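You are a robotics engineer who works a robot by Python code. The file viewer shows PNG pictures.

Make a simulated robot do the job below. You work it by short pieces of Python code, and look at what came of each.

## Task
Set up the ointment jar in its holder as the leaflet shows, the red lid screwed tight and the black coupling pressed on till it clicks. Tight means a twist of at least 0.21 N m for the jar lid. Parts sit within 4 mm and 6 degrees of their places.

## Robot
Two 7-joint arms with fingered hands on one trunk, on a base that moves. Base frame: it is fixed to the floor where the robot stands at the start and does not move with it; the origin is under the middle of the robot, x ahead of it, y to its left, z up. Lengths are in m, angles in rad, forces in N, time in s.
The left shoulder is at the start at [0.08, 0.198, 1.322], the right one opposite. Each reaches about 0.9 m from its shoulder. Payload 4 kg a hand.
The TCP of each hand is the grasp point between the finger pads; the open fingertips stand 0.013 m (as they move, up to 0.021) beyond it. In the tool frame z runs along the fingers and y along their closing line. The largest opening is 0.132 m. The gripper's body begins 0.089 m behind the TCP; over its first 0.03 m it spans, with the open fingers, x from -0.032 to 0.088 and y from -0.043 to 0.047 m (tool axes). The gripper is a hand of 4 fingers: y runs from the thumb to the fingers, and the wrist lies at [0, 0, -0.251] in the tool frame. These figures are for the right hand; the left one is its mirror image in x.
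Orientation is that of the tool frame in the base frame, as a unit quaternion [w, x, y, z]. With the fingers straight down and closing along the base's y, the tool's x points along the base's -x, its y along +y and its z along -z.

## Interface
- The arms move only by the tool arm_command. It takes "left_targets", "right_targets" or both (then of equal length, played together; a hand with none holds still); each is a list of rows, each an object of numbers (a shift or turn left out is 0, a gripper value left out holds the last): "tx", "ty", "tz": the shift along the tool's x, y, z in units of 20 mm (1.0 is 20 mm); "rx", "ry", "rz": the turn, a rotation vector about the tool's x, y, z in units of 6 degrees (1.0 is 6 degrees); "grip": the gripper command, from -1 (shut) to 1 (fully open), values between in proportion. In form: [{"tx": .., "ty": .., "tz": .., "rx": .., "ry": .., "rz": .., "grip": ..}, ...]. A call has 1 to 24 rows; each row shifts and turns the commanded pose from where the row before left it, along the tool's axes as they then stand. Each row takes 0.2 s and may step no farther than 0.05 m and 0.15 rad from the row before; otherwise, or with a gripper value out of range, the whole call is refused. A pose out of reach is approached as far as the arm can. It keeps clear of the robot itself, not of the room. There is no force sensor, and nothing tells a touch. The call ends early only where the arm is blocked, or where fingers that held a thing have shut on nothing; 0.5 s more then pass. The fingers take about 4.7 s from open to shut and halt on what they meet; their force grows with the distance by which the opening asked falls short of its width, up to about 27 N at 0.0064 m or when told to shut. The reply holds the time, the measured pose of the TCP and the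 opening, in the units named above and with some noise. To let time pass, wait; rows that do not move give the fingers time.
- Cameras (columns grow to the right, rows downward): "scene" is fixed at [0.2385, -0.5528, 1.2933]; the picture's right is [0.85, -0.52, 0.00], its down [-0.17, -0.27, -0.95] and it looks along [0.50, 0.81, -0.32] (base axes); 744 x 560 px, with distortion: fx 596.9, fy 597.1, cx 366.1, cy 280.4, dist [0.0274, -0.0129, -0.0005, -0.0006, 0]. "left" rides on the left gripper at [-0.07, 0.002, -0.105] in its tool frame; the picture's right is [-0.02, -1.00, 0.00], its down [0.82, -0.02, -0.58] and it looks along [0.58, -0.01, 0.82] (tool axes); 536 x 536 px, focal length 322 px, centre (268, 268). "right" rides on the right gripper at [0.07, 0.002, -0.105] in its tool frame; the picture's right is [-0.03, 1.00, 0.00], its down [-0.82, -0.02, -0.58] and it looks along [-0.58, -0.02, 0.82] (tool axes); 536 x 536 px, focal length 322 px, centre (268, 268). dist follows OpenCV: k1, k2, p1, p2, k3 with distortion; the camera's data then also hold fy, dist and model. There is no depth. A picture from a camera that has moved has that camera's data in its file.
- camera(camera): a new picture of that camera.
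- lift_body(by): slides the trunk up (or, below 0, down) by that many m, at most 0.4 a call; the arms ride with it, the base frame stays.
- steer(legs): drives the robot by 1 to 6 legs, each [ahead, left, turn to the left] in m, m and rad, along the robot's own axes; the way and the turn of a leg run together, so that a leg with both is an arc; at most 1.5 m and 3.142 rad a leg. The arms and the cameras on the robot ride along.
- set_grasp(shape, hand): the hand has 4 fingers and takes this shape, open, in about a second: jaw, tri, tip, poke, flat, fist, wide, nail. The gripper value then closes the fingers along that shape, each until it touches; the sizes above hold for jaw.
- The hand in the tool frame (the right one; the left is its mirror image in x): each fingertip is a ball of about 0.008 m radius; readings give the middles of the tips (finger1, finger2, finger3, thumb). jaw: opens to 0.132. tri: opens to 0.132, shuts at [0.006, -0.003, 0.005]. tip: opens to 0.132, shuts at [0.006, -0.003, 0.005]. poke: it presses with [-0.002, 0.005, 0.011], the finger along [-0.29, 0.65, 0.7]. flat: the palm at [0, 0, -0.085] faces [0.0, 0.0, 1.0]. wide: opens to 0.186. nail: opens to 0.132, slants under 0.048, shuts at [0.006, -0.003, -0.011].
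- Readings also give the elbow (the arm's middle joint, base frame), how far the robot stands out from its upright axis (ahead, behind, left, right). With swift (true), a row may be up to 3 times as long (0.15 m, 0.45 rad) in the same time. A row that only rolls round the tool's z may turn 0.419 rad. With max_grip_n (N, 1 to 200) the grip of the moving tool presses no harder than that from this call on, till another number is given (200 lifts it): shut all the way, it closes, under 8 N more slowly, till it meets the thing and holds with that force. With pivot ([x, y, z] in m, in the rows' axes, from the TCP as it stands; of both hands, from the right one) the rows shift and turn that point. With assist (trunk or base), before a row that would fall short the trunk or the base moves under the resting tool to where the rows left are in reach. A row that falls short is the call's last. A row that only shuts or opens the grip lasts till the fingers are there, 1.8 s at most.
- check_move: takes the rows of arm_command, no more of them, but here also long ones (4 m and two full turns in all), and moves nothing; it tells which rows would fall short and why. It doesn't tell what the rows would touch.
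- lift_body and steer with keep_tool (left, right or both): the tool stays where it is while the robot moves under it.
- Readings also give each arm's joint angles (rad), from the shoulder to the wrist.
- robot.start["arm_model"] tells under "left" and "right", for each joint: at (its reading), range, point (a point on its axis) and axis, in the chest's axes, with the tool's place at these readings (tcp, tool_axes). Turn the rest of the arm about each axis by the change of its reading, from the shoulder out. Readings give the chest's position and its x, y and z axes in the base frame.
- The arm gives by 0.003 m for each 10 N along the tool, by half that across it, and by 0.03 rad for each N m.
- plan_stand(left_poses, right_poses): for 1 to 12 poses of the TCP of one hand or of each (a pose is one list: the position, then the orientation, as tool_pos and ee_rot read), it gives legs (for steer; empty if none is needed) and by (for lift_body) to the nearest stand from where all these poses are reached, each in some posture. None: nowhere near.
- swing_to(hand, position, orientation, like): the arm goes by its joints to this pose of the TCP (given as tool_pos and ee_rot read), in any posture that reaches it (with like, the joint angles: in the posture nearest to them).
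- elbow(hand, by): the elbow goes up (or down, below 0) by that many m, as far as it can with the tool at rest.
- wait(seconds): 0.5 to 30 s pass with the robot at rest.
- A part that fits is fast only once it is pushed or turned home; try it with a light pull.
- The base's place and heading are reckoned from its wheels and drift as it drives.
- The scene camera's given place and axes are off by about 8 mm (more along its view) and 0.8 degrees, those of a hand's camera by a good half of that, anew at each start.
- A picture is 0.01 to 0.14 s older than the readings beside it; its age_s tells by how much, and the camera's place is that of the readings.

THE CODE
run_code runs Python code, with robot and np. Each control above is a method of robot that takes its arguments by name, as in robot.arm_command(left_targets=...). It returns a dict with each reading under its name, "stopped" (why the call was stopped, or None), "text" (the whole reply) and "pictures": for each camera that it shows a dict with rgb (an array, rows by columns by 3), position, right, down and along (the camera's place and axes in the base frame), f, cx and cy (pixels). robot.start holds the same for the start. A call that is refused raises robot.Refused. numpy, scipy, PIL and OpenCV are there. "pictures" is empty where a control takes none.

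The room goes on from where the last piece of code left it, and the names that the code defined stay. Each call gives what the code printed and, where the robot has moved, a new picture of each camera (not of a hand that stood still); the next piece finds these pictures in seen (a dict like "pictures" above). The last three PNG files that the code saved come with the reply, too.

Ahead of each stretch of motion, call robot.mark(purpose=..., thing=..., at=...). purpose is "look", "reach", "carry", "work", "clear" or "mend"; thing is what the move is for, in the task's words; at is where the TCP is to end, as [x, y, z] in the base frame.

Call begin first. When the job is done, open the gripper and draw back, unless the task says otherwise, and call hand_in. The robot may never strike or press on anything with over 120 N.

Request:
begin()

```text
The code runs in /workdir/runs/start0.
t: 0.0
left_tool_pos: [0.4895, 0.3866, 1.0585]
left_ee_rot: [0.0, 0.0, 1.0, 0.0]
left_opening: 0.1318
left_shape: jaw
left_fingertips: [[-0.0172, 0.0742, 0.0051], [0.0181, 0.0735, 0.0049], [0.0179, -0.0735, 0.005], [-0.0183, -0.0742, 0.0048]]
left_joint angles: [0.433, -0.016, 1.667, 0.4, 1.248, -2.81, 2.384]
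left_elbow: [0.2263, 0.264, 1.2007]
right_tool_pos: [0.4477, -0.1047, 0.9866]
right_ee_rot: [0.0, 0.001, 1.0, 0.0]
right_opening: 0.1319
right_shape: jaw
right_fingertips: [[0.0183, 0.0741, 0.0049], [-0.0182, 0.0738, 0.0048], [-0.0184, -0.0733, 0.0047], [0.0176, -0.0735, 0.0049]]
right_joint angles: [-0.25, -0.466, 1.562, 0.965, 1.847, 2.861, 0.524]
right_elbow: [0.1691, -0.1752, 1.1295]
trunk travel left (down, up): [-0.731, 0.109]
robot x, y, heading: [-0.0009, -0.0026, -0.0]
stands out: [0.585, 0.275, 0.47, 0.28]
chest position: [0.0022, 0.0017, 1.3216]
chest axes: [[1.0, 0.0, -0.002], [0.0, 1.0, -0.0007], [0.002, 0.0007, 1.0]]
at 0 s; pictures: scene, right, left
```

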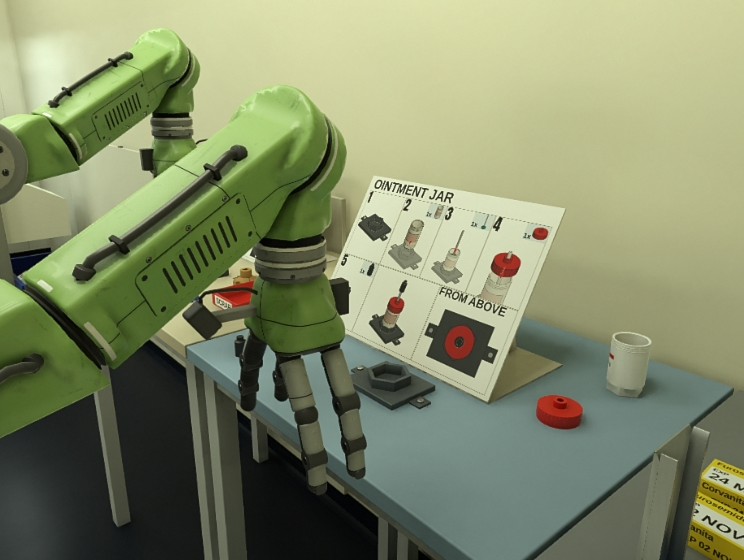

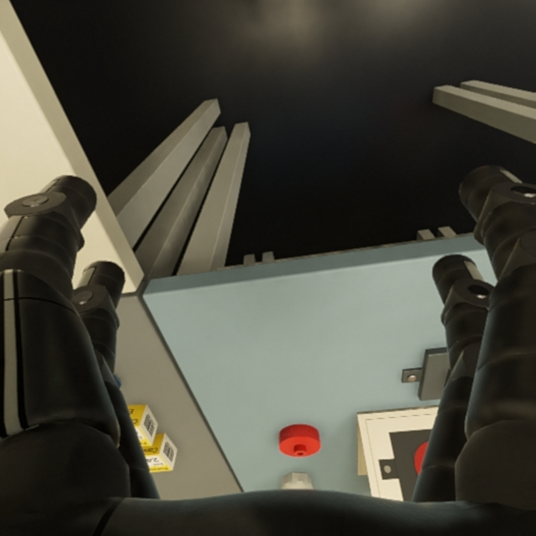

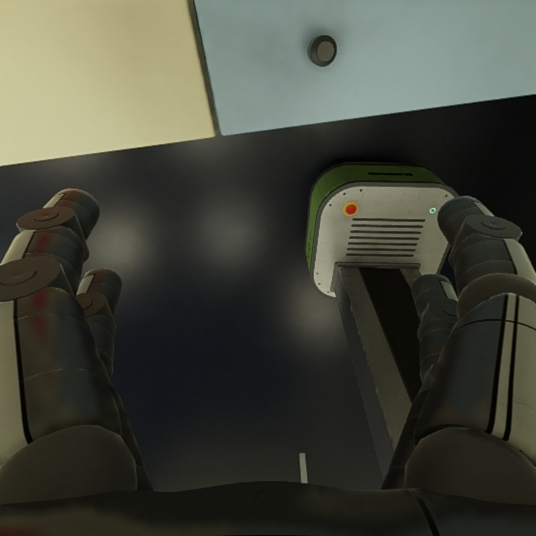

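```python
from PIL import Image
import cv2, json
s=robot.start
print(s.keys())
for k,v in s['pictures'].items():
    print(k,{a:(b if a!='rgb' else b.shape) for a,b in v.items()})
print(s['arm_model'])
def crop(img,box,sc,name):
    im=Image.fromarray(img).crop(box)
    im=im.resize((int(im.width*sc),int(im.height*sc)),Image.LANCZOS); im.save(name)
im=s['pictures']['scene']['rgb']
crop(im,(320,165,580,415),4.5,'leaf.png')
crop(im,(180,250,460,470),4,'lt.png')
crop(im,(500,310,700,450),5,'rt.png')
```

```text
dict_keys(['stopped', 'text', 't', 'left_tool_pos', 'left_ee_rot', 'left_opening', 'left_shape', 'left_fingertips', 'left_joint angles', 'left_elbow', 'right_tool_pos', 'right_ee_rot', 'right_opening', 'right_shape', 'right_fingertips', 'right_joint angles', 'right_elbow', 'trunk travel left (down, up)', 'robot x, y, heading', 'stands out', 'chest position', 'chest axes', 'pictures', 'arm_model'])
scene {'position': array([ 0.2385, -0.5528,  1.2933]), 'right': array([ 0.8527, -0.5225,  0.    ]), 'down': array([-0.1652, -0.2696, -0.9487]), 'along': array([ 0.4956,  0.8089, -0.3162]), 'f': 596.9, 'cx': 366.1, 'cy': 280.4, 'fy': 597.1, 'dist': array([ 0.0274, -0.0129, -0.0005, -0.0006,  0.    ]), 'model': 'radial', 'age_s': 0.103, 'rgb': (560, 744, 3)}
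right {'position': array([ 0.3764, -0.1034,  1.0906]), 'right': array([ 2.380e-02,  9.997e-01, -4.000e-04]), 'down': array([ 0.8163, -0.0192,  0.5772]), 'along': array([ 0.577 , -0.014 , -0.8166]), 'f': 321.9, 'cx': 268.0, 'cy': 268.0, 'age_s': 0.029, 'rgb': (536, 536, 3)}
left {'position': array([0.5612, 0.3877, 1.1633]), 'right': array([ 0.022 , -0.9998,  0.0014]), 'down': array([-0.8159, -0.0171,  0.5781]), 'along': array([-0.5779, -0.0139, -0.816 ]), 'f': 321.9, 'cx': 268.0, 'cy': 268.0, 'age_s': 0.028, 'rgb': (536, 536, 3)}
{'left': {'at': [0.43319, -0.01658, 1.66592, 0.40003, 1.24739, -2.80963, 2.38464], 'range': [[-1.8675, 1.8675], [-1.15192, 2.16421], [-0.45379, 1.65806], [0.03491, 2.56563], [-2.86234, 2.86234], [-2.86234, 2.86234], [-3.00197, 3.00197]], 'point': [[0.0772, 0.1965, 0.1005], [0.0774, 0.1966, 0.0004], [0.0752, 0.1956, -0.1675], [0.2245, 0.2646, -0.118], [0.3182, 0.3079, -0.1048], [0.4851, 0.3852, -0.0089], [0.4854, 0.3853, -0.0789]], 'axis': [[-0.002, -0.0007, 1.0], [0.4197, -0.9077, 0.0002], [0.4197, -0.9077, 0.0002], [0.4197, -0.9077, 0.0002], [-0.8047, -0.3722, -0.4625], [-0.6317, -0.5953, 0.4967], [-0.0038, -0.0019, 1.0]], 'slides': [False, False, False, False, False, False, False], 'tcp': [0.4861, 0.3856, -0.2602], 'tool_axes': [[-1.0, 0.0005, -0.0038], [0.0005, 1.0, 0.0019], [0.0038, 0.0019, -1.0]]}, 'right': {'at': [-0.24888, -0.46618, 1.5619, 0.96587, 1.84603, 2.86077, 0.5243], 'range': [[-1.8675, 1.8675], [-1.15192, 2.16421], [-0.45379, 1.65806], [0.03491, 2.56563], [-2.86234, 2.86234], [-2.86234, 2.86234], [-3.00197, 3.00197]], 'point': [[0.0772, -0.1985, 0.1002], [0.0774, -0.1985, 0.0002], [0.0045, -0.2169, -0.15], [0.1653, -0.1761, -0.1945], [0.2652, -0.1507, -0.18], [0.4423, -0.1057, -0.0818], [0.4426, -0.1056, -0.1518]], 'axis': [[0.002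, 0.0007, -1.0], [0.2463, -0.9692, -0.0002], [0.2463, -0.9692, -0.0002], [0.2463, -0.9692, -0.0002], [0.8538, 0.2169, 0.4732], [0.7513, 0.4338, -0.4974], [0.0032, 0.0008, -1.0]], 'slides': [False, False, False, False, False, False, False], 'tcp': [0.4431, -0.1055, -0.3332], 'tool_axes': [[-1.0, 0.0001, -0.0032], [0.0001, 1.0, 0.0008], [0.0032, 0.0008, -1.0]]}}
at 0 s; pictures: leaf.png, lt.png, rt.png
```

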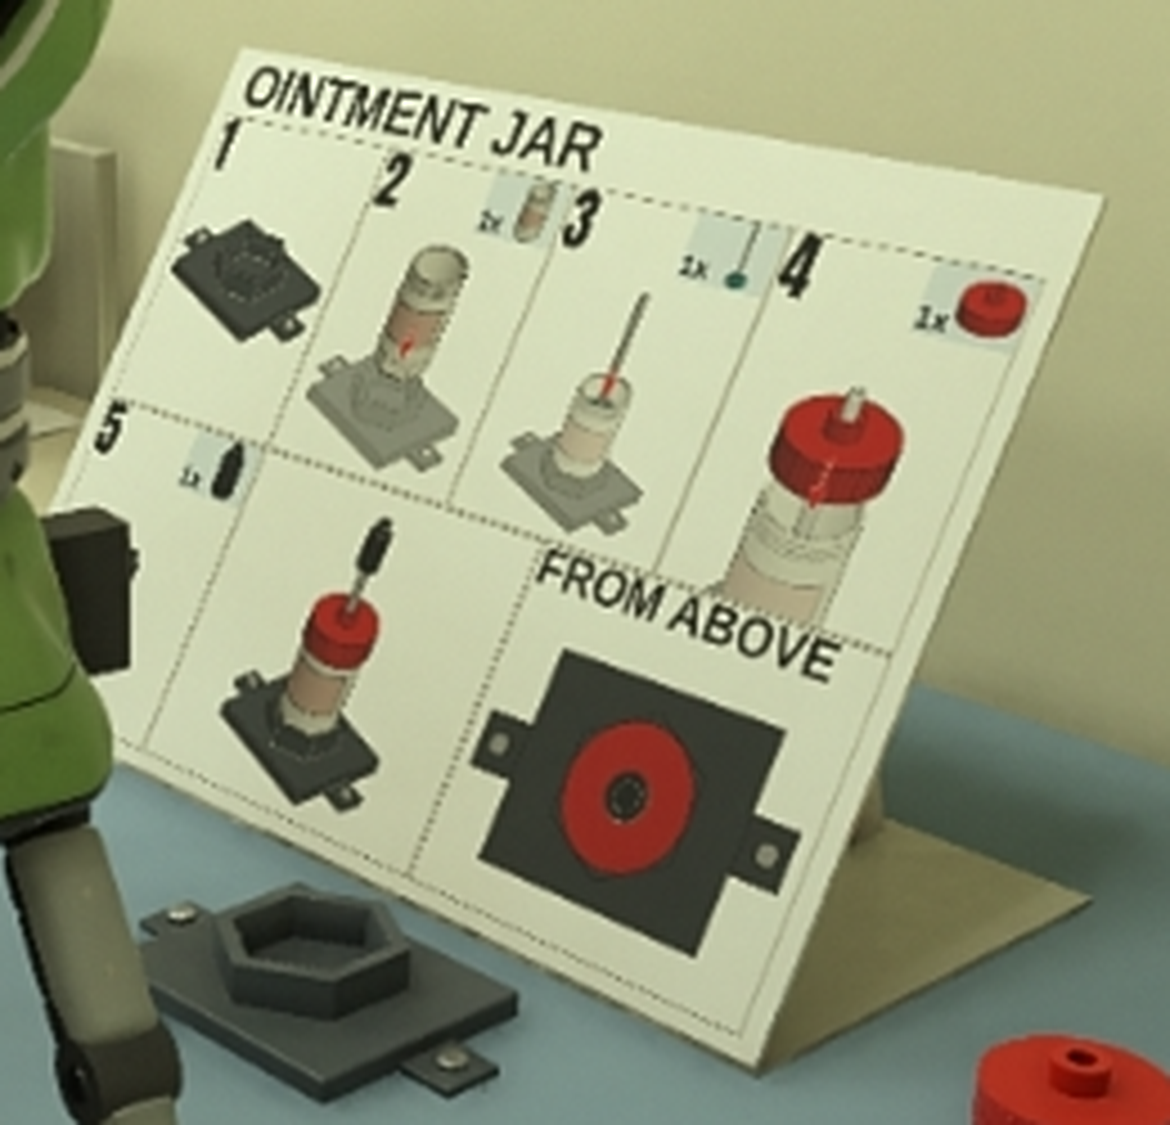

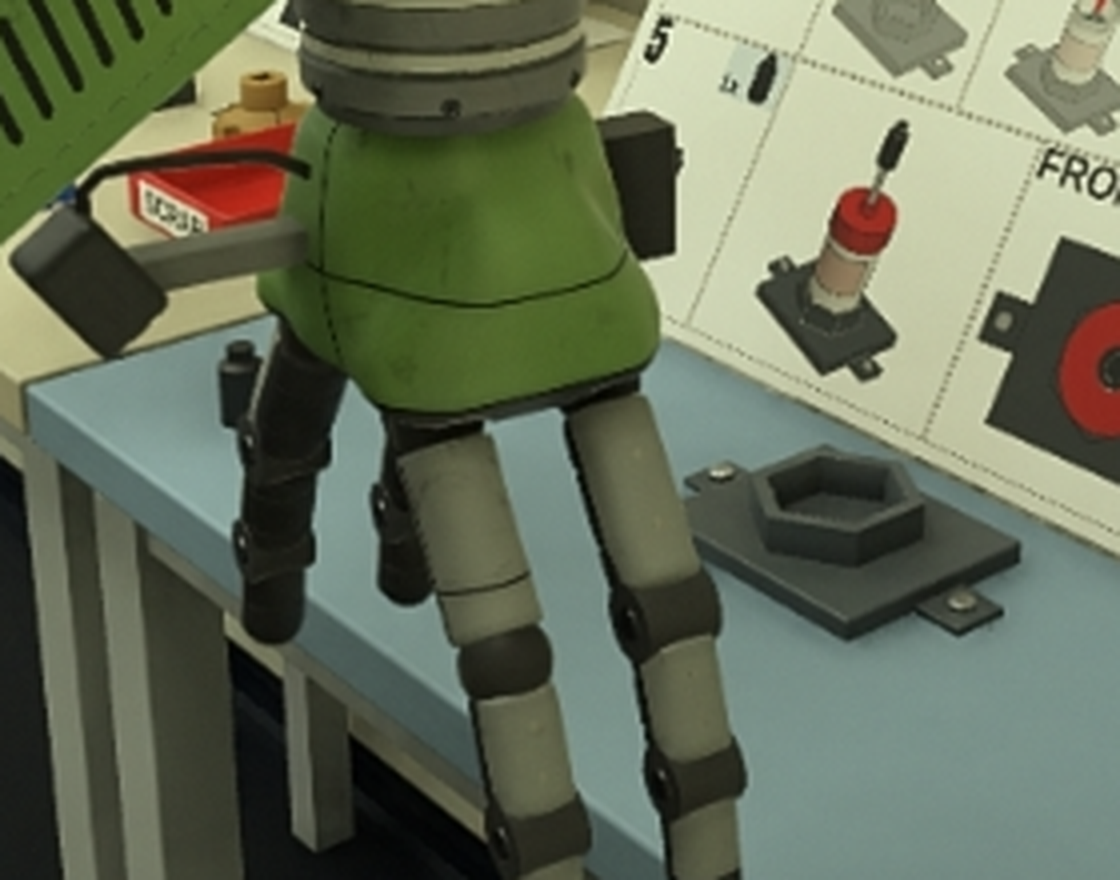

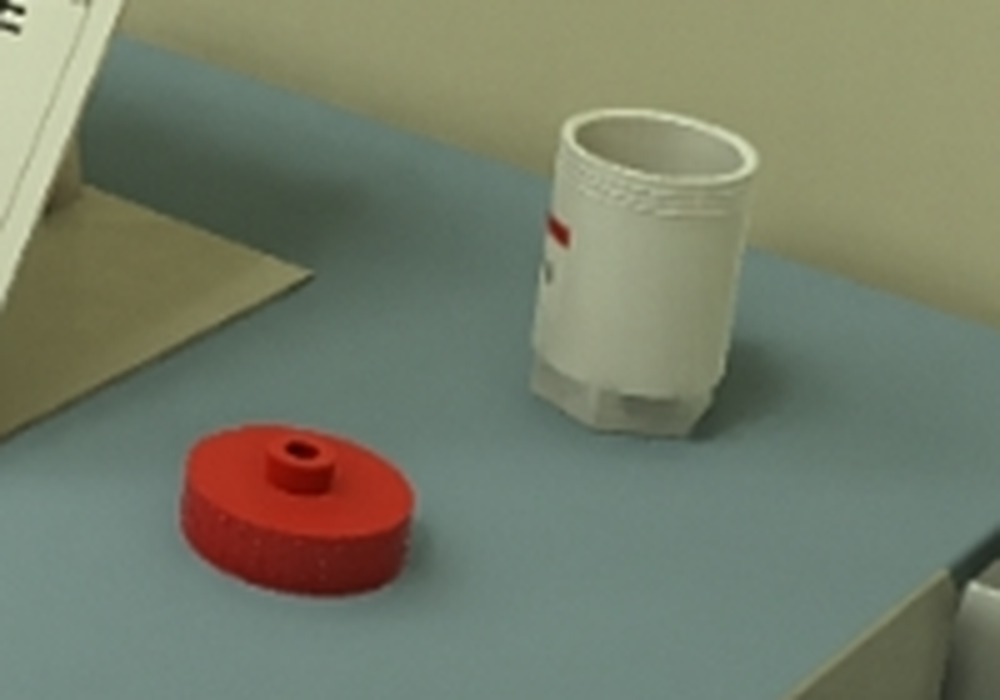

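```python
from scipy.spatial.transform import Rotation as Rot
from scipy.optimize import least_squares
def cam_R(c): 
    R=np.array([c['right'],c['down'],c['along']]).T
    u,_,vt=np.linalg.svd(R); return u@vt
def Kd(c):
    K=np.array([[c['f'],0,c['cx']],[0,c.get('fy',c['f']),c['cy']],[0,0,1.]])
    return K,np.array(c.get('dist',np.zeros(5)),float)
def ray(c,uv):
    K,d=Kd(c)
    p=cv2.undistortPoints(np.array([[uv]],float),K,d)[0,0]
    v=cam_R(c)@np.array([p[0],p[1],1]); return np.array(c['position'],float),v/np.linalg.norm(v)
def proj(c,P):
    K,d=Kd(c); P=np.atleast_2d(P).astype(float)
    Q=(P-np.array(c['position']))@cam_R(c)
    return cv2.projectPoints(Q,np.zeros(3),np.zeros(3),K,d)[0][:,0]
def onz(c,uv,z):
    o,v=ray(c,uv); return o+v*(z-o[2])/v[2]
def tri(obs):
    A=np.zeros((3,3));b=np.zeros(3);rs=[ray(c,uv) for c,uv in obs]
    for o,v in rs:
        M=np.eye(3)-np.outer(v,v);A+=M;b+=M@o
    p=np.linalg.solve(A,b)
    return p,[round(float(np.linalg.norm(np.cross(p-o,v))),4) for o,v in rs]
np.set_printoptions(precision=4,suppress=True)
P0=s['pictures']
crop(P0['right']['rgb'],(240,320,480,500),5,'a.png')
crop(P0['left']['rgb'],(180,0,420,150),5,'b.png')
print('lid',tri([(P0['scene'],(560.3,400)),(P0['right'],(300,452))]))
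print('coupl',tri([(P0['scene'],(240,337)),(P0['left'],(324,48))]))
print('corner',tri([(P0['scene'],(186.5,347)),(P0['left'],(221,135))]))
print('screw',tri([(P0['scene'],(420.5,400.5)),(P0['right'],(412,377))]))
```

```text
lid (array([ 0.8488, -0.0693,  0.8732]), [0.0023, 0.0023])
coupl (array([0.5499, 0.3493, 0.8826]), [0.0079, 0.0079])
corner (array([0.4799, 0.4325, 0.8458]), [0.0082, 0.0082])
screw (array([0.7058, 0.0593, 0.8542]), [0.0004, 0.0004])
at 0 s; pictures: a.png, b.png
```

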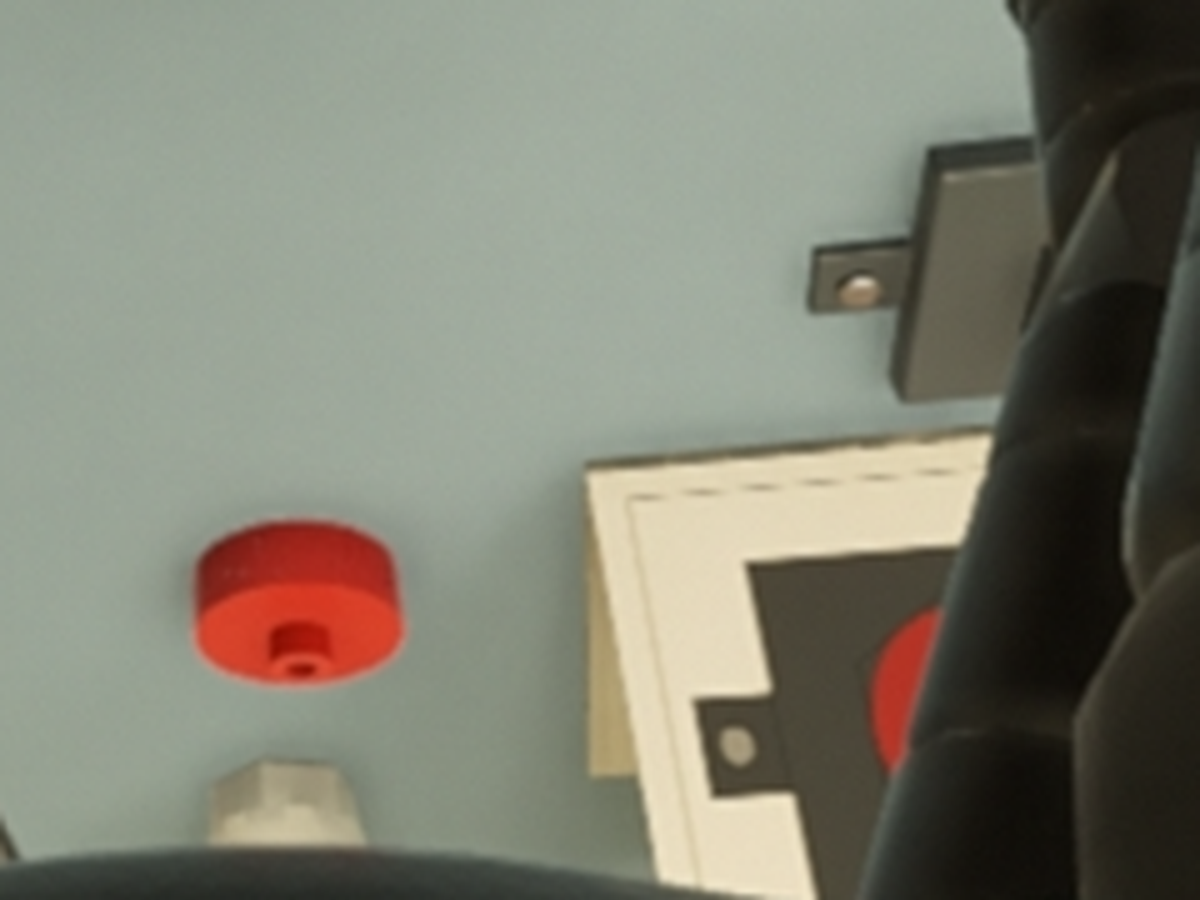

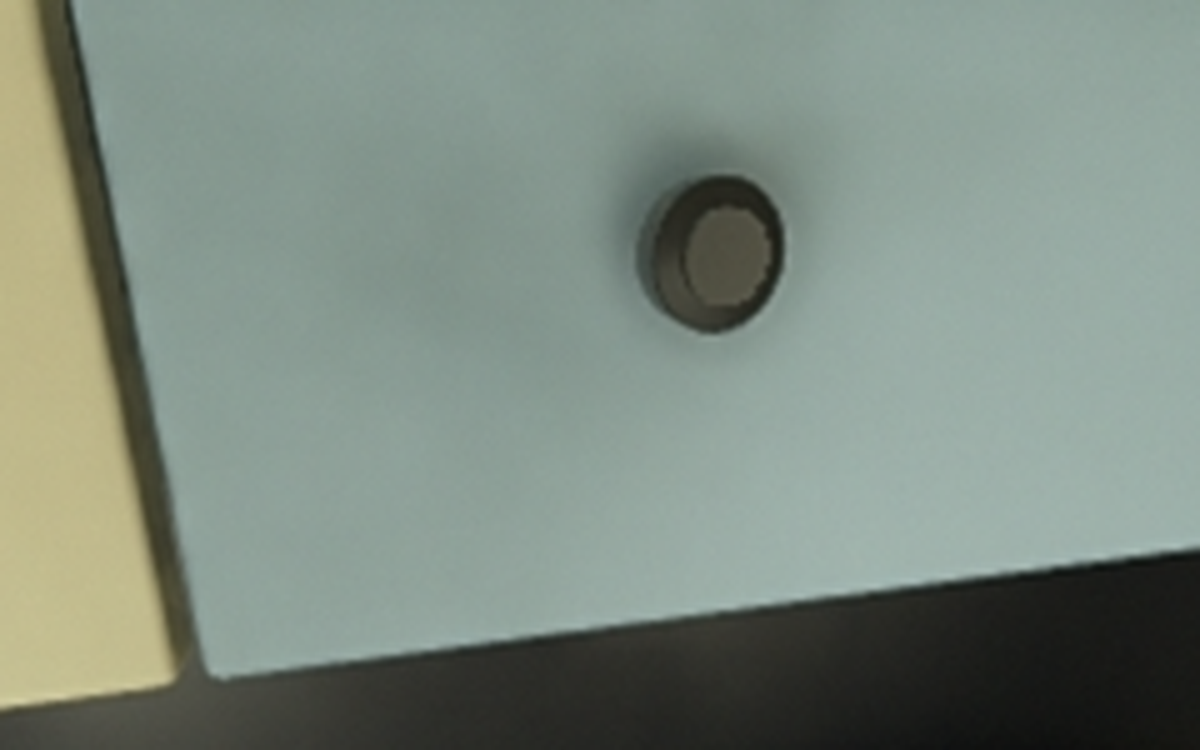

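```python
S=P0['scene'];R0=P0['right'];L0=P0['left']
zt=0.848
for n,uv,z in [('tbl FL',(186.5,347),zt),('tbl BR',(735,387),zt),('tbl front',(460,528),zt),('tbl right',(560,532),zt),('tbl back',(530,320),zt),
  ('leaf BR',(488,404),zt),('leaf B',(347,334),zt),('stand back',(562,365),zt),('jar base',(625,389),zt),('holder',(389,372),zt+.025),
  ('plate c',(392,409.5),zt),('plate r',(435,391),zt),('screw2',(360,368),zt+.005),('coupl base',(240,355),zt)]:
    print(n,onz(S,uv,z))
for n,uv,z in [('tbl FR',(143,294),zt),('tbl front',(480,250),zt),('tbl right',(243,490),zt),('leaf BR',(357,413),zt),('jar',(293,472),zt),('jar',(306,472.5),zt)]:
    print(n,onz(R0,uv,z))
for n,uv,z in [('tbl FL',(221,135),zt),('tbl front',(535,94),zt),('tbl left',(197,0),zt),('coupl',(321,51),zt)]:
    print(n,onz(L0,uv,z))
for z in (0.92,0.93,0.94): print(z,onz(S,(631.5,340),z))
for z in (1.05,1.08,1.1,1.12,1.15): print(z,onz(S,(565,208),z),onz(S,(374,176),z))
```

```text
tbl FL [0.4724 0.4351 0.848 ]
tbl BR [ 1.1479 -0.1477  0.848 ]
tbl front [ 0.5914 -0.1656  0.848 ]
tbl right [ 0.6764 -0.2239  0.848 ]
tbl back [1.0825 0.2082 0.848 ]
leaf BR [0.7908 0.0093 0.848 ]
leaf B [0.7417 0.3364 0.848 ]
stand back [0.9816 0.0403 0.848 ]
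jar base [ 0.9994 -0.0651  0.848 ]
holder [0.6964 0.1277 0.873 ]
plate c [0.6631 0.0693 0.848 ]
plate r [0.7487 0.0799 0.848 ]
screw2 [0.6859 0.1963 0.853 ]
coupl base [0.541  0.3546 0.848 ]
tbl FR [ 0.5761 -0.2306  0.848 ]
tbl front [0.5327 0.081  0.848 ]
tbl right [ 1.0362 -0.1642  0.848 ]
leaf BR [0.791  0.0072 0.848 ]
jar [ 0.9663 -0.0757  0.848 ]
jar [ 0.9687 -0.0539  0.848 ]
tbl FL [0.4883 0.4293 0.848 ]
tbl front [0.528  0.1545 0.848 ]
tbl left [0.5846 0.4414 0.848 ]
coupl [0.5548 0.344  0.848 ]
0.92 [ 1.0175 -0.052   0.92  ]
0.93 [ 0.9966 -0.0654  0.93  ]
0.94 [ 0.9757 -0.0789  0.94  ]
1.05 [1.2029 0.2534 1.05  ] [1.1046 0.8198 1.05  ]
1.08 [1.084 0.154 1.08 ] [0.9978 0.6506 1.08  ]
1.1 [1.0047 0.0877 1.1   ] [0.9266 0.5377 1.1   ]
1.12 [0.9254 0.0214 1.12  ] [0.8554 0.4249 1.12  ]
1.15 [ 0.8065 -0.078   1.15  ] [0.7486 0.2557 1.15  ]
at 0 s; pictures: none, as the robot has not moved
```

```python
AM=s['arm_model']
def fk_chest(hand,q):
    m=AM[hand];R=np.eye(3);t=np.zeros(3);pts=[]
    for i in range(7):
        p=np.array(m['point'][i]);a=np.array(m['axis'][i]);a=a/np.linalg.norm(a)
        pts.append(R@p+t)
        Ri=Rot.from_rotvec(a*(q[i]-m['at'][i])).as_matrix()
        t=R@(p-Ri@p)+t;R=R@Ri
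    return R@np.array(m['tcp'])+t,R@np.array(m['tool_axes']).T,np.array(pts)
def q2R(q): return Rot.from_quat([q[1],q[2],q[3],q[0]]).as_matrix()
def R2q(R):
    x,y,z,w=Rot.from_matrix(R).as_quat();return [float(w),float(x),float(y),float(z)]
RD=np.diag([-1.,1,-1])
def Rz(d): return Rot.from_euler('z',d,degrees=True).as_matrix()
def down(yaw): return Rz(yaw)@RD
def pose(p,yaw=0): return list(map(float,p))+R2q(down(yaw))
for z in (0.0,0.15,0.2,0.25,0.3): print(z,onz(L0,(380,163),z),onz(L0,(380,183),z),onz(L0,(378,265),z),onz(L0,(335,265),z))
print(robot.plan_stand(right_poses=[pose([0.998,-0.065,0.91]),pose([0.998,-0.065,1.0]),pose([0.696,0.128,0.92]),pose([0.696,0.128,1.05]),pose([0.849,-0.069,0.86])])['text'])
print(robot.plan_stand(right_poses=[pose([0.998,-0.065,0.91]),pose([0.998,-0.065,1.0]),pose([0.696,0.128,0.92]),pose([0.696,0.128,1.05]),pose([0.849,-0.069,0.86])],
   left_poses=[pose([0.55,0.345,0.87]),pose([0.696,0.128,1.05])])['text'])
```

```text
0.0 [ 0.2088 -0.0249  0.    ] [ 0.1349 -0.0415  0.    ] [-0.2363 -0.1159  0.    ] [-0.2403  0.0734  0.    ]
0.15 [0.2543 0.0283 0.15  ] [0.1898 0.0138 0.15  ] [-0.1335 -0.0509  0.15  ] [-0.1369  0.114   0.15  ]
0.2 [0.2694 0.046  0.2   ] [0.2082 0.0323 0.2   ] [-0.0992 -0.0293  0.2   ] [-0.1025  0.1275  0.2   ]
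0.25 [0.2846 0.0637 0.25  ] [0.2265 0.0507 0.25  ] [-0.0649 -0.0077  0.25  ] [-0.068  0.141  0.25 ]
0.3 [0.2997 0.0815 0.3   ] [0.2448 0.0692 0.3   ] [-0.0306  0.014   0.3   ] [-0.0336  0.1545  0.3   ]
legs: [[0.45, 0.075, 0.0]]
by: 0.1
legs: [[0.45, 0.075, 0.0]]
by: 0.1
at 0 s; pictures: scene
```

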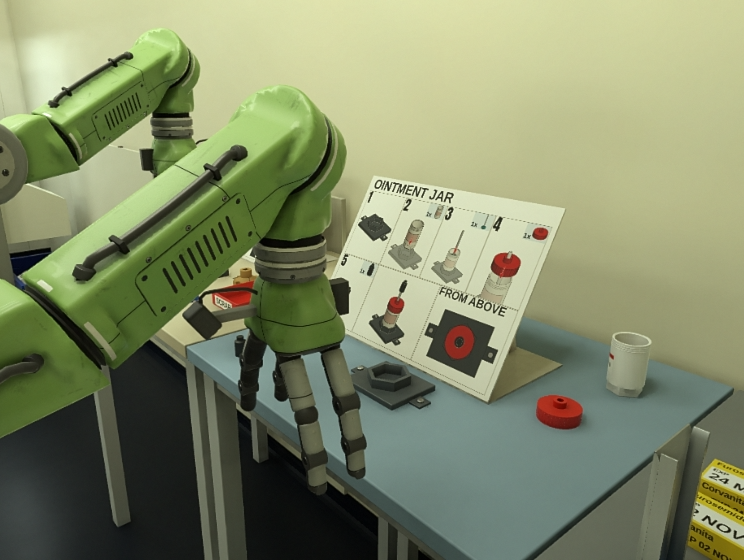

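```python
def ik(hand,p,R,q0=None,w=1e-3):
    m=AM[hand];lo,hi=np.array(m['range']).T
    q0=np.clip(np.array(m['at'] if q0 is None else q0),lo+1e-3,hi-1e-3)
    def f(q):
        t,Rr,_=fk_chest(hand,q)
        return np.r_[t-p,0.3*Rot.from_matrix(Rr@R.T).as_rotvec(),w*(q-q0)]
    r=least_squares(f,q0,bounds=(lo,hi))
    return r.x,np.linalg.norm(r.fun[:6])
for dz in (-0.57,-0.52,-0.46,-0.41,-0.35,-0.3,-0.25,-0.2):
    ok=[]
    for d in np.arange(0.1,0.72,0.02):
        q,e=ik('right',np.array([0.077+d,-0.1985,dz]),RD)
        if e<1e-3: ok.append(round(d,2))
    print(dz,ok[0],ok[-1],len(ok))
for n,uv,z in [('cream',(0,0),zt),('cream',(135,290),zt),('leg',(212,100),0),('leg',(222,127),0),('leg',(242,124),0),('leg',(250,124),0),('legL',(434,95),0),('legL',(465,83),0),('box',(150,440),zt)]:
    print(n,onz(R0,uv,z))
crop(S['rgb'],(500,380,744,560),4,'a.png')
crop(S['rgb'],(0,130,380,560),2.5,'b.png')
```

```text
-0.57 0.1 0.56 24
-0.52 0.1 0.58 25
-0.46 0.1 0.6 26
-0.41 0.1 0.62 27
-0.35 0.24 0.64 21
-0.3 0.42 0.64 12
-0.25 0.46 0.64 10
-0.2 0.48 0.64 9
cream [ 0.3535 -0.2587  0.848 ]
cream [ 0.5709 -0.2372  0.848 ]
leg [ 0.5197 -0.277   0.    ]
leg [ 0.5967 -0.2548  0.    ]
leg [ 0.5894 -0.1909  0.    ]
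leg [ 0.59   -0.1656  0.    ]
legL [0.5221 0.3919 0.    ]
legL [0.4926 0.4747 0.    ]
box [ 0.8561 -0.29    0.848 ]
at 0 s; pictures: a.png, b.png
```

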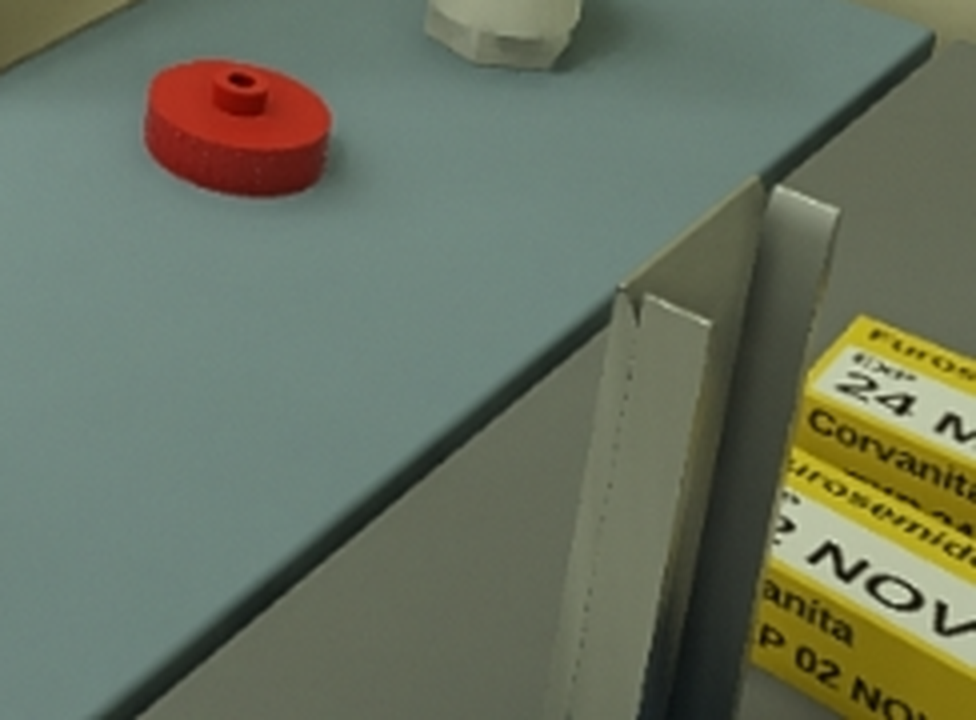

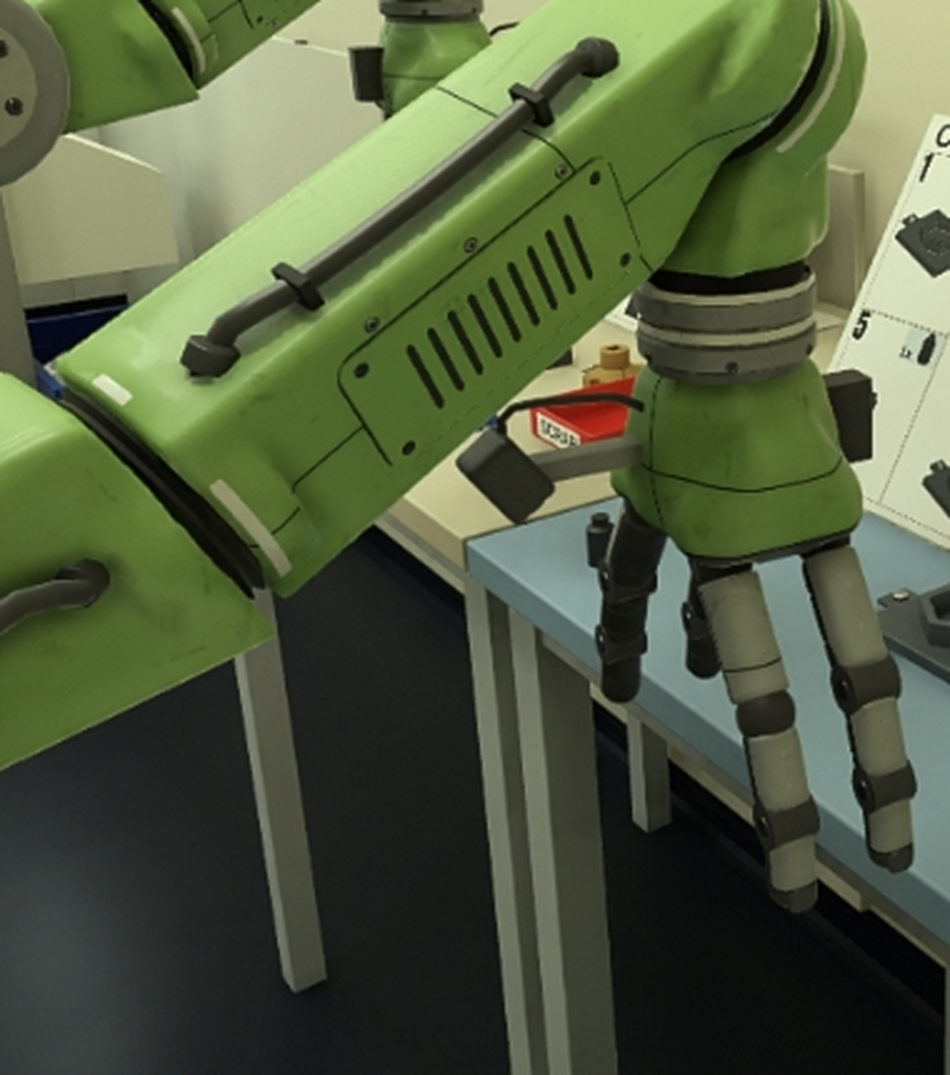

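```python
def plane(c,a,b):
    o,v=ray(c,a);_,w=ray(c,b);n=np.cross(v,w);return o,n/np.linalg.norm(n)
def onplane(c,uv,p,n):
    o,v=ray(c,uv);return o+v*((p-o)@n)/(v@n)
o,n=plane(R0,(240+587/5-.4,320+468/5-.4),(240+657/5-.4,320+875/5-.4))
print(onplane(S,(488,404),o,n),onplane(S,(565,208),o,n))
print(tri([(S,(320+767/4.5-.4,165+855/4.5-.4)),(R0,(240+738/5-.4,320+745/5-.4))]))
for z in (0.05,0.15,0.25): print(z,onz(L0,(306,230),z),onz(L0,(315,270),z),onz(L0,(322,172),z),onz(L0,(440,178),z),onz(L0,(455,195),z))
print(onz(S,(230,305),zt),onz(S,(340,250),zt))
for z in (0.95,1.0,1.05,1.1):print(onz(S,(690,425),z))
```

```text
[0.7878 0.0062 0.8504] [0.9248 0.0209 1.1201]
(array([0.812 , 0.0339, 0.9101]), [0.0014, 0.0014])
0.05 [-0.042   0.2241  0.05  ] [-0.2335  0.1684  0.05  ] [0.1884 0.1889 0.05  ] [ 0.1759 -0.2315  0.05  ] [ 0.114  -0.3074  0.05  ]
0.15 [0.0122 0.2388 0.15  ] [-0.1621  0.1881  0.15  ] [0.2219 0.2067 0.15  ] [ 0.2105 -0.1759  0.15  ] [ 0.1542 -0.2449  0.15  ]
0.25 [0.0664 0.2535 0.25  ] [-0.0907  0.2078  0.25  ] [0.2554 0.2246 0.25  ] [ 0.2452 -0.1202  0.25  ] [ 0.1943 -0.1825  0.25  ]
[0.608  0.5963 0.848 ] [1.0143 0.8525 0.848 ]
[ 0.8157 -0.2612  0.95  ]
[ 0.7316 -0.3037  1.    ]
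[ 0.6476 -0.3462  1.05  ]
[ 0.5635 -0.3886  1.1   ]
at 0 s; pictures: none, as the robot has not moved
```

```python
robot.mark(purpose="reach",thing="ointment jar",at=[0.757,0.11,1.087])
r=robot.lift_body(by=0.1); print(r['text'])
r=robot.steer(legs=[[0.305,0.005,0.33]]); print(r['text'])
```

```text
t: 1.8
left_tool_pos: [0.49, 0.387, 1.1585]
left_ee_rot: [-0.001, 0.001, 1.0, 0.0]
left_opening: 0.1318
left_shape: jaw
left_fingertips: [[-0.0172, 0.0742, 0.0051], [0.0181, 0.0735, 0.0049], [0.0179, -0.0735, 0.005], [-0.0183, -0.0742, 0.0048]]
left_joint angles: [0.433, -0.01, 1.684, 0.372, 1.239, -2.801, 2.375]
left_elbow: [0.2257, 0.2678, 1.3046]
right_tool_pos: [0.4465, -0.1046, 1.0867]
right_ee_rot: [-0.001, 0.001, 1.0, -0.001]
right_opening: 0.1319
right_shape: jaw
right_fingertips: [[0.0183, 0.0741, 0.0049], [-0.0182, 0.0738, 0.0048], [-0.0184, -0.0733, 0.0047], [0.0176, -0.0735, 0.0049]]
right_joint angles: [-0.25, -0.475, 1.592, 0.941, 1.857, 2.848, 0.536]
right_elbow: [0.1674, -0.1748, 1.2292]
trunk travel left (down, up): [-0.831, 0.009]
robot x, y, heading: [-0.0009, -0.0026, -0.0]
stands out: [0.585, 0.275, 0.47, 0.281]
chest position: [0.0026, -0.0001, 1.4186]
chest axes: [[1.0, 0.0, -0.002], [0.0, 1.0, -0.0007], [0.002, 0.0007, 1.0]]
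t: 4.8
left_tool_pos: [0.647, 0.5823, 1.1589]
left_ee_rot: [-0.002, -0.164, 0.986, -0.001]
left_opening: 0.1318
left_shape: jaw
left_fingertips: [[-0.0172, 0.0742, 0.0051], [0.0181, 0.0735, 0.0049], [0.0179, -0.0735, 0.005], [-0.0183, -0.0742, 0.0048]]
left_joint angles: [0.433, -0.009, 1.686, 0.37, 1.239, -2.801, 2.377]
left_elbow: [0.4368, 0.3857, 1.3031]
right_tool_pos: [0.7669, 0.105, 1.0859]
right_ee_rot: [-0.002, -0.165, 0.986, -0.001]
right_opening: 0.1319
right_shape: jaw
right_fingertips: [[0.0183, 0.0741, 0.0049], [-0.0182, 0.0738, 0.0048], [-0.0184, -0.0733, 0.0047], [0.0176, -0.0735, 0.0049]]
right_joint angles: [-0.248, -0.471, 1.592, 0.939, 1.857, 2.848, 0.536]
right_elbow: [0.5261, -0.0546, 1.2288]
trunk travel left (down, up): [-0.828, 0.012]
robot x, y, heading: [0.3075, 0.0545, 0.338]
stands out: [0.587, 0.275, 0.471, 0.28]
chest position: [0.3123, 0.0585, 1.4182]
chest axes: [[0.9451, 0.3268, -0.0034], [-0.3268, 0.9451, -0.001], [0.0029, 0.0021, 1.0]]
at 5 s; pictures: scene, right, left
```

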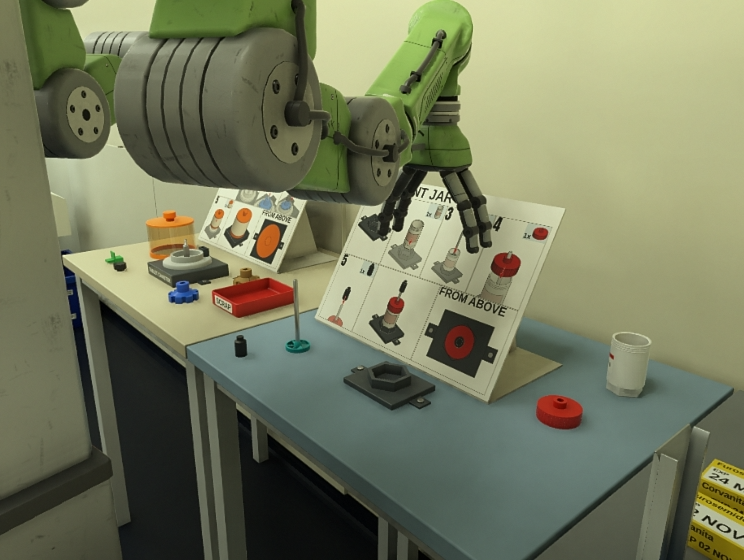

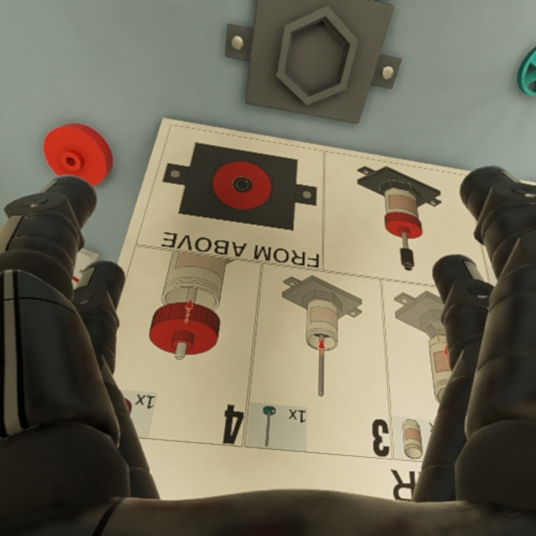

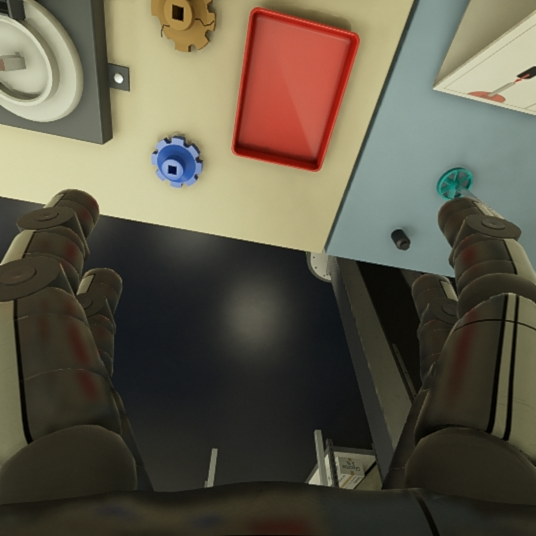

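```python
last=r
def grab(cam,n=6):
    cs=[];rs=[]
    for i in range(n):
        rr=robot.camera(camera=cam);cs.append(rr['pictures'][cam]);rs.append(rr)
    c=dict(cs[0]);c['rgb']=np.mean([x['rgb'].astype(float) for x in cs],0).round().astype(np.uint8)
    for k in ('position','right','down','along'): c[k]=np.mean([x[k] for x in cs],0)
    c['sd']=np.std([x['position'] for x in cs],0)
    c['rd']=[{k:v for k,v in x.items() if k not in('pictures',)} for x in rs]
    return c
P1={k:grab(k) for k in ('scene','right','left')}
print(P1['right']['rd'][0],P1['right']['sd'])
crop(P1['right']['rgb'][::-1,::-1],(70,80,420,430),3.3,'a.png')
crop(P1['right']['rgb'],(210,0,410,140),6,'b.png')
crop(P1['scene']['rgb'],(220,260,450,420),5,'c.png')
```

```text
{'stopped': None, 'text': 'taken', 'taken': ''} [0. 0. 0.]
at 5 s; pictures: a.png, b.png, c.png
```

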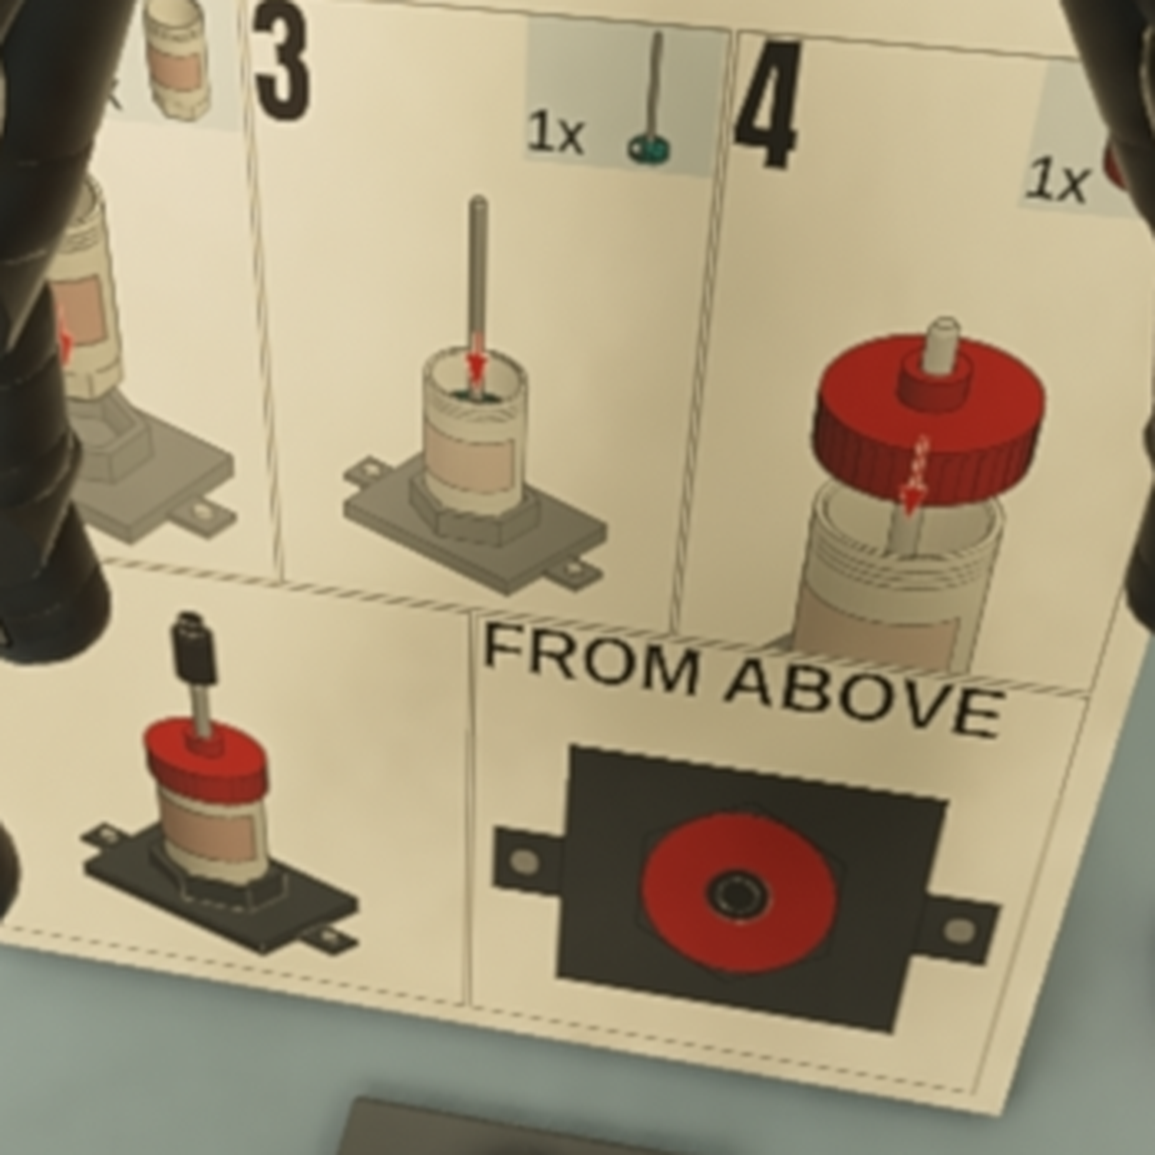

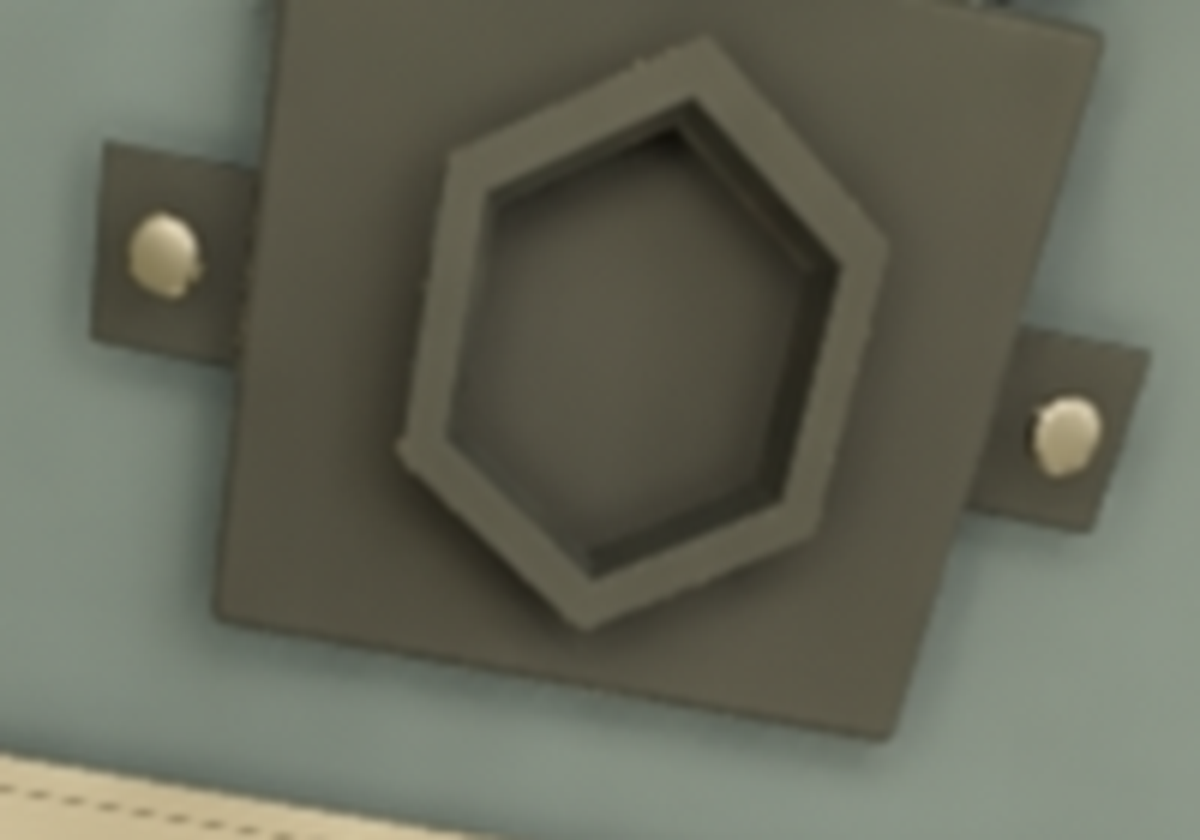

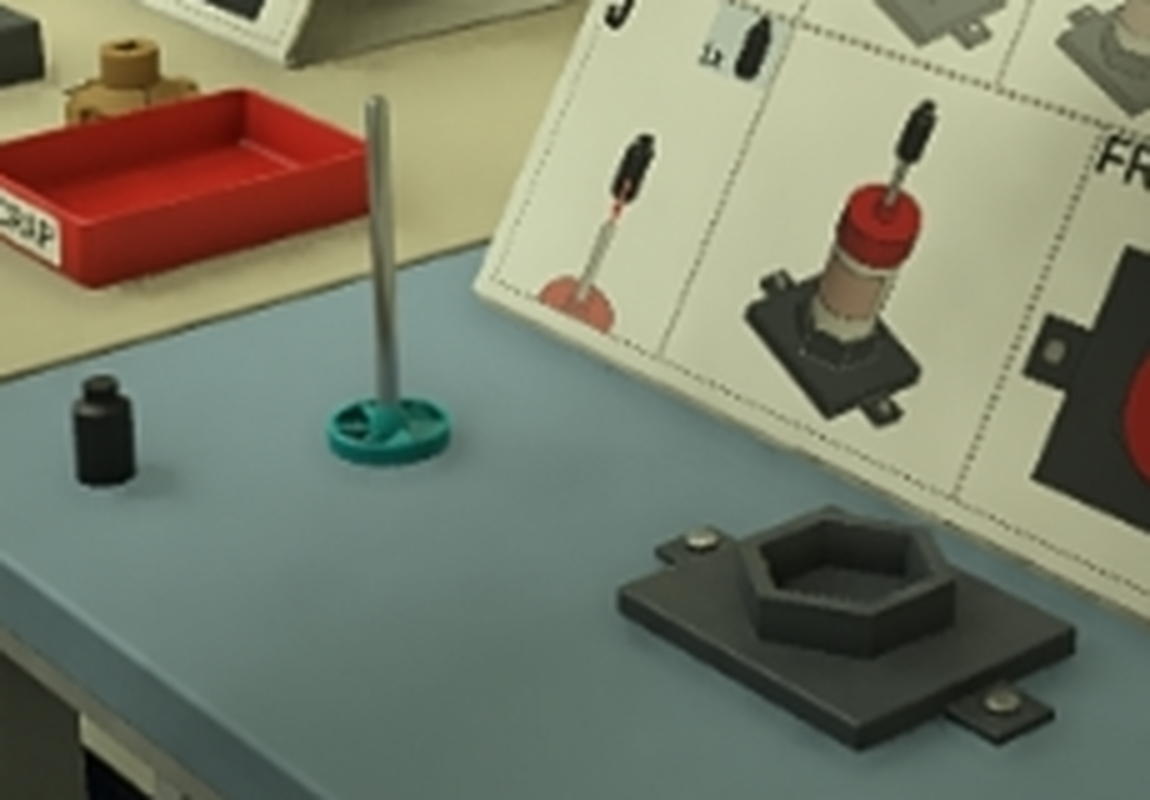

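```python
crop(P1['scene']['rgb'],(335,345,445,420),11,'a.png')
crop(P1['left']['rgb'],(296,40,536,280),5,'b.png')
crop(P1['scene']['rgb'],(520,320,670,440),8,'c.png')
```

```text
at 5 s; pictures: a.png, b.png, c.png
```

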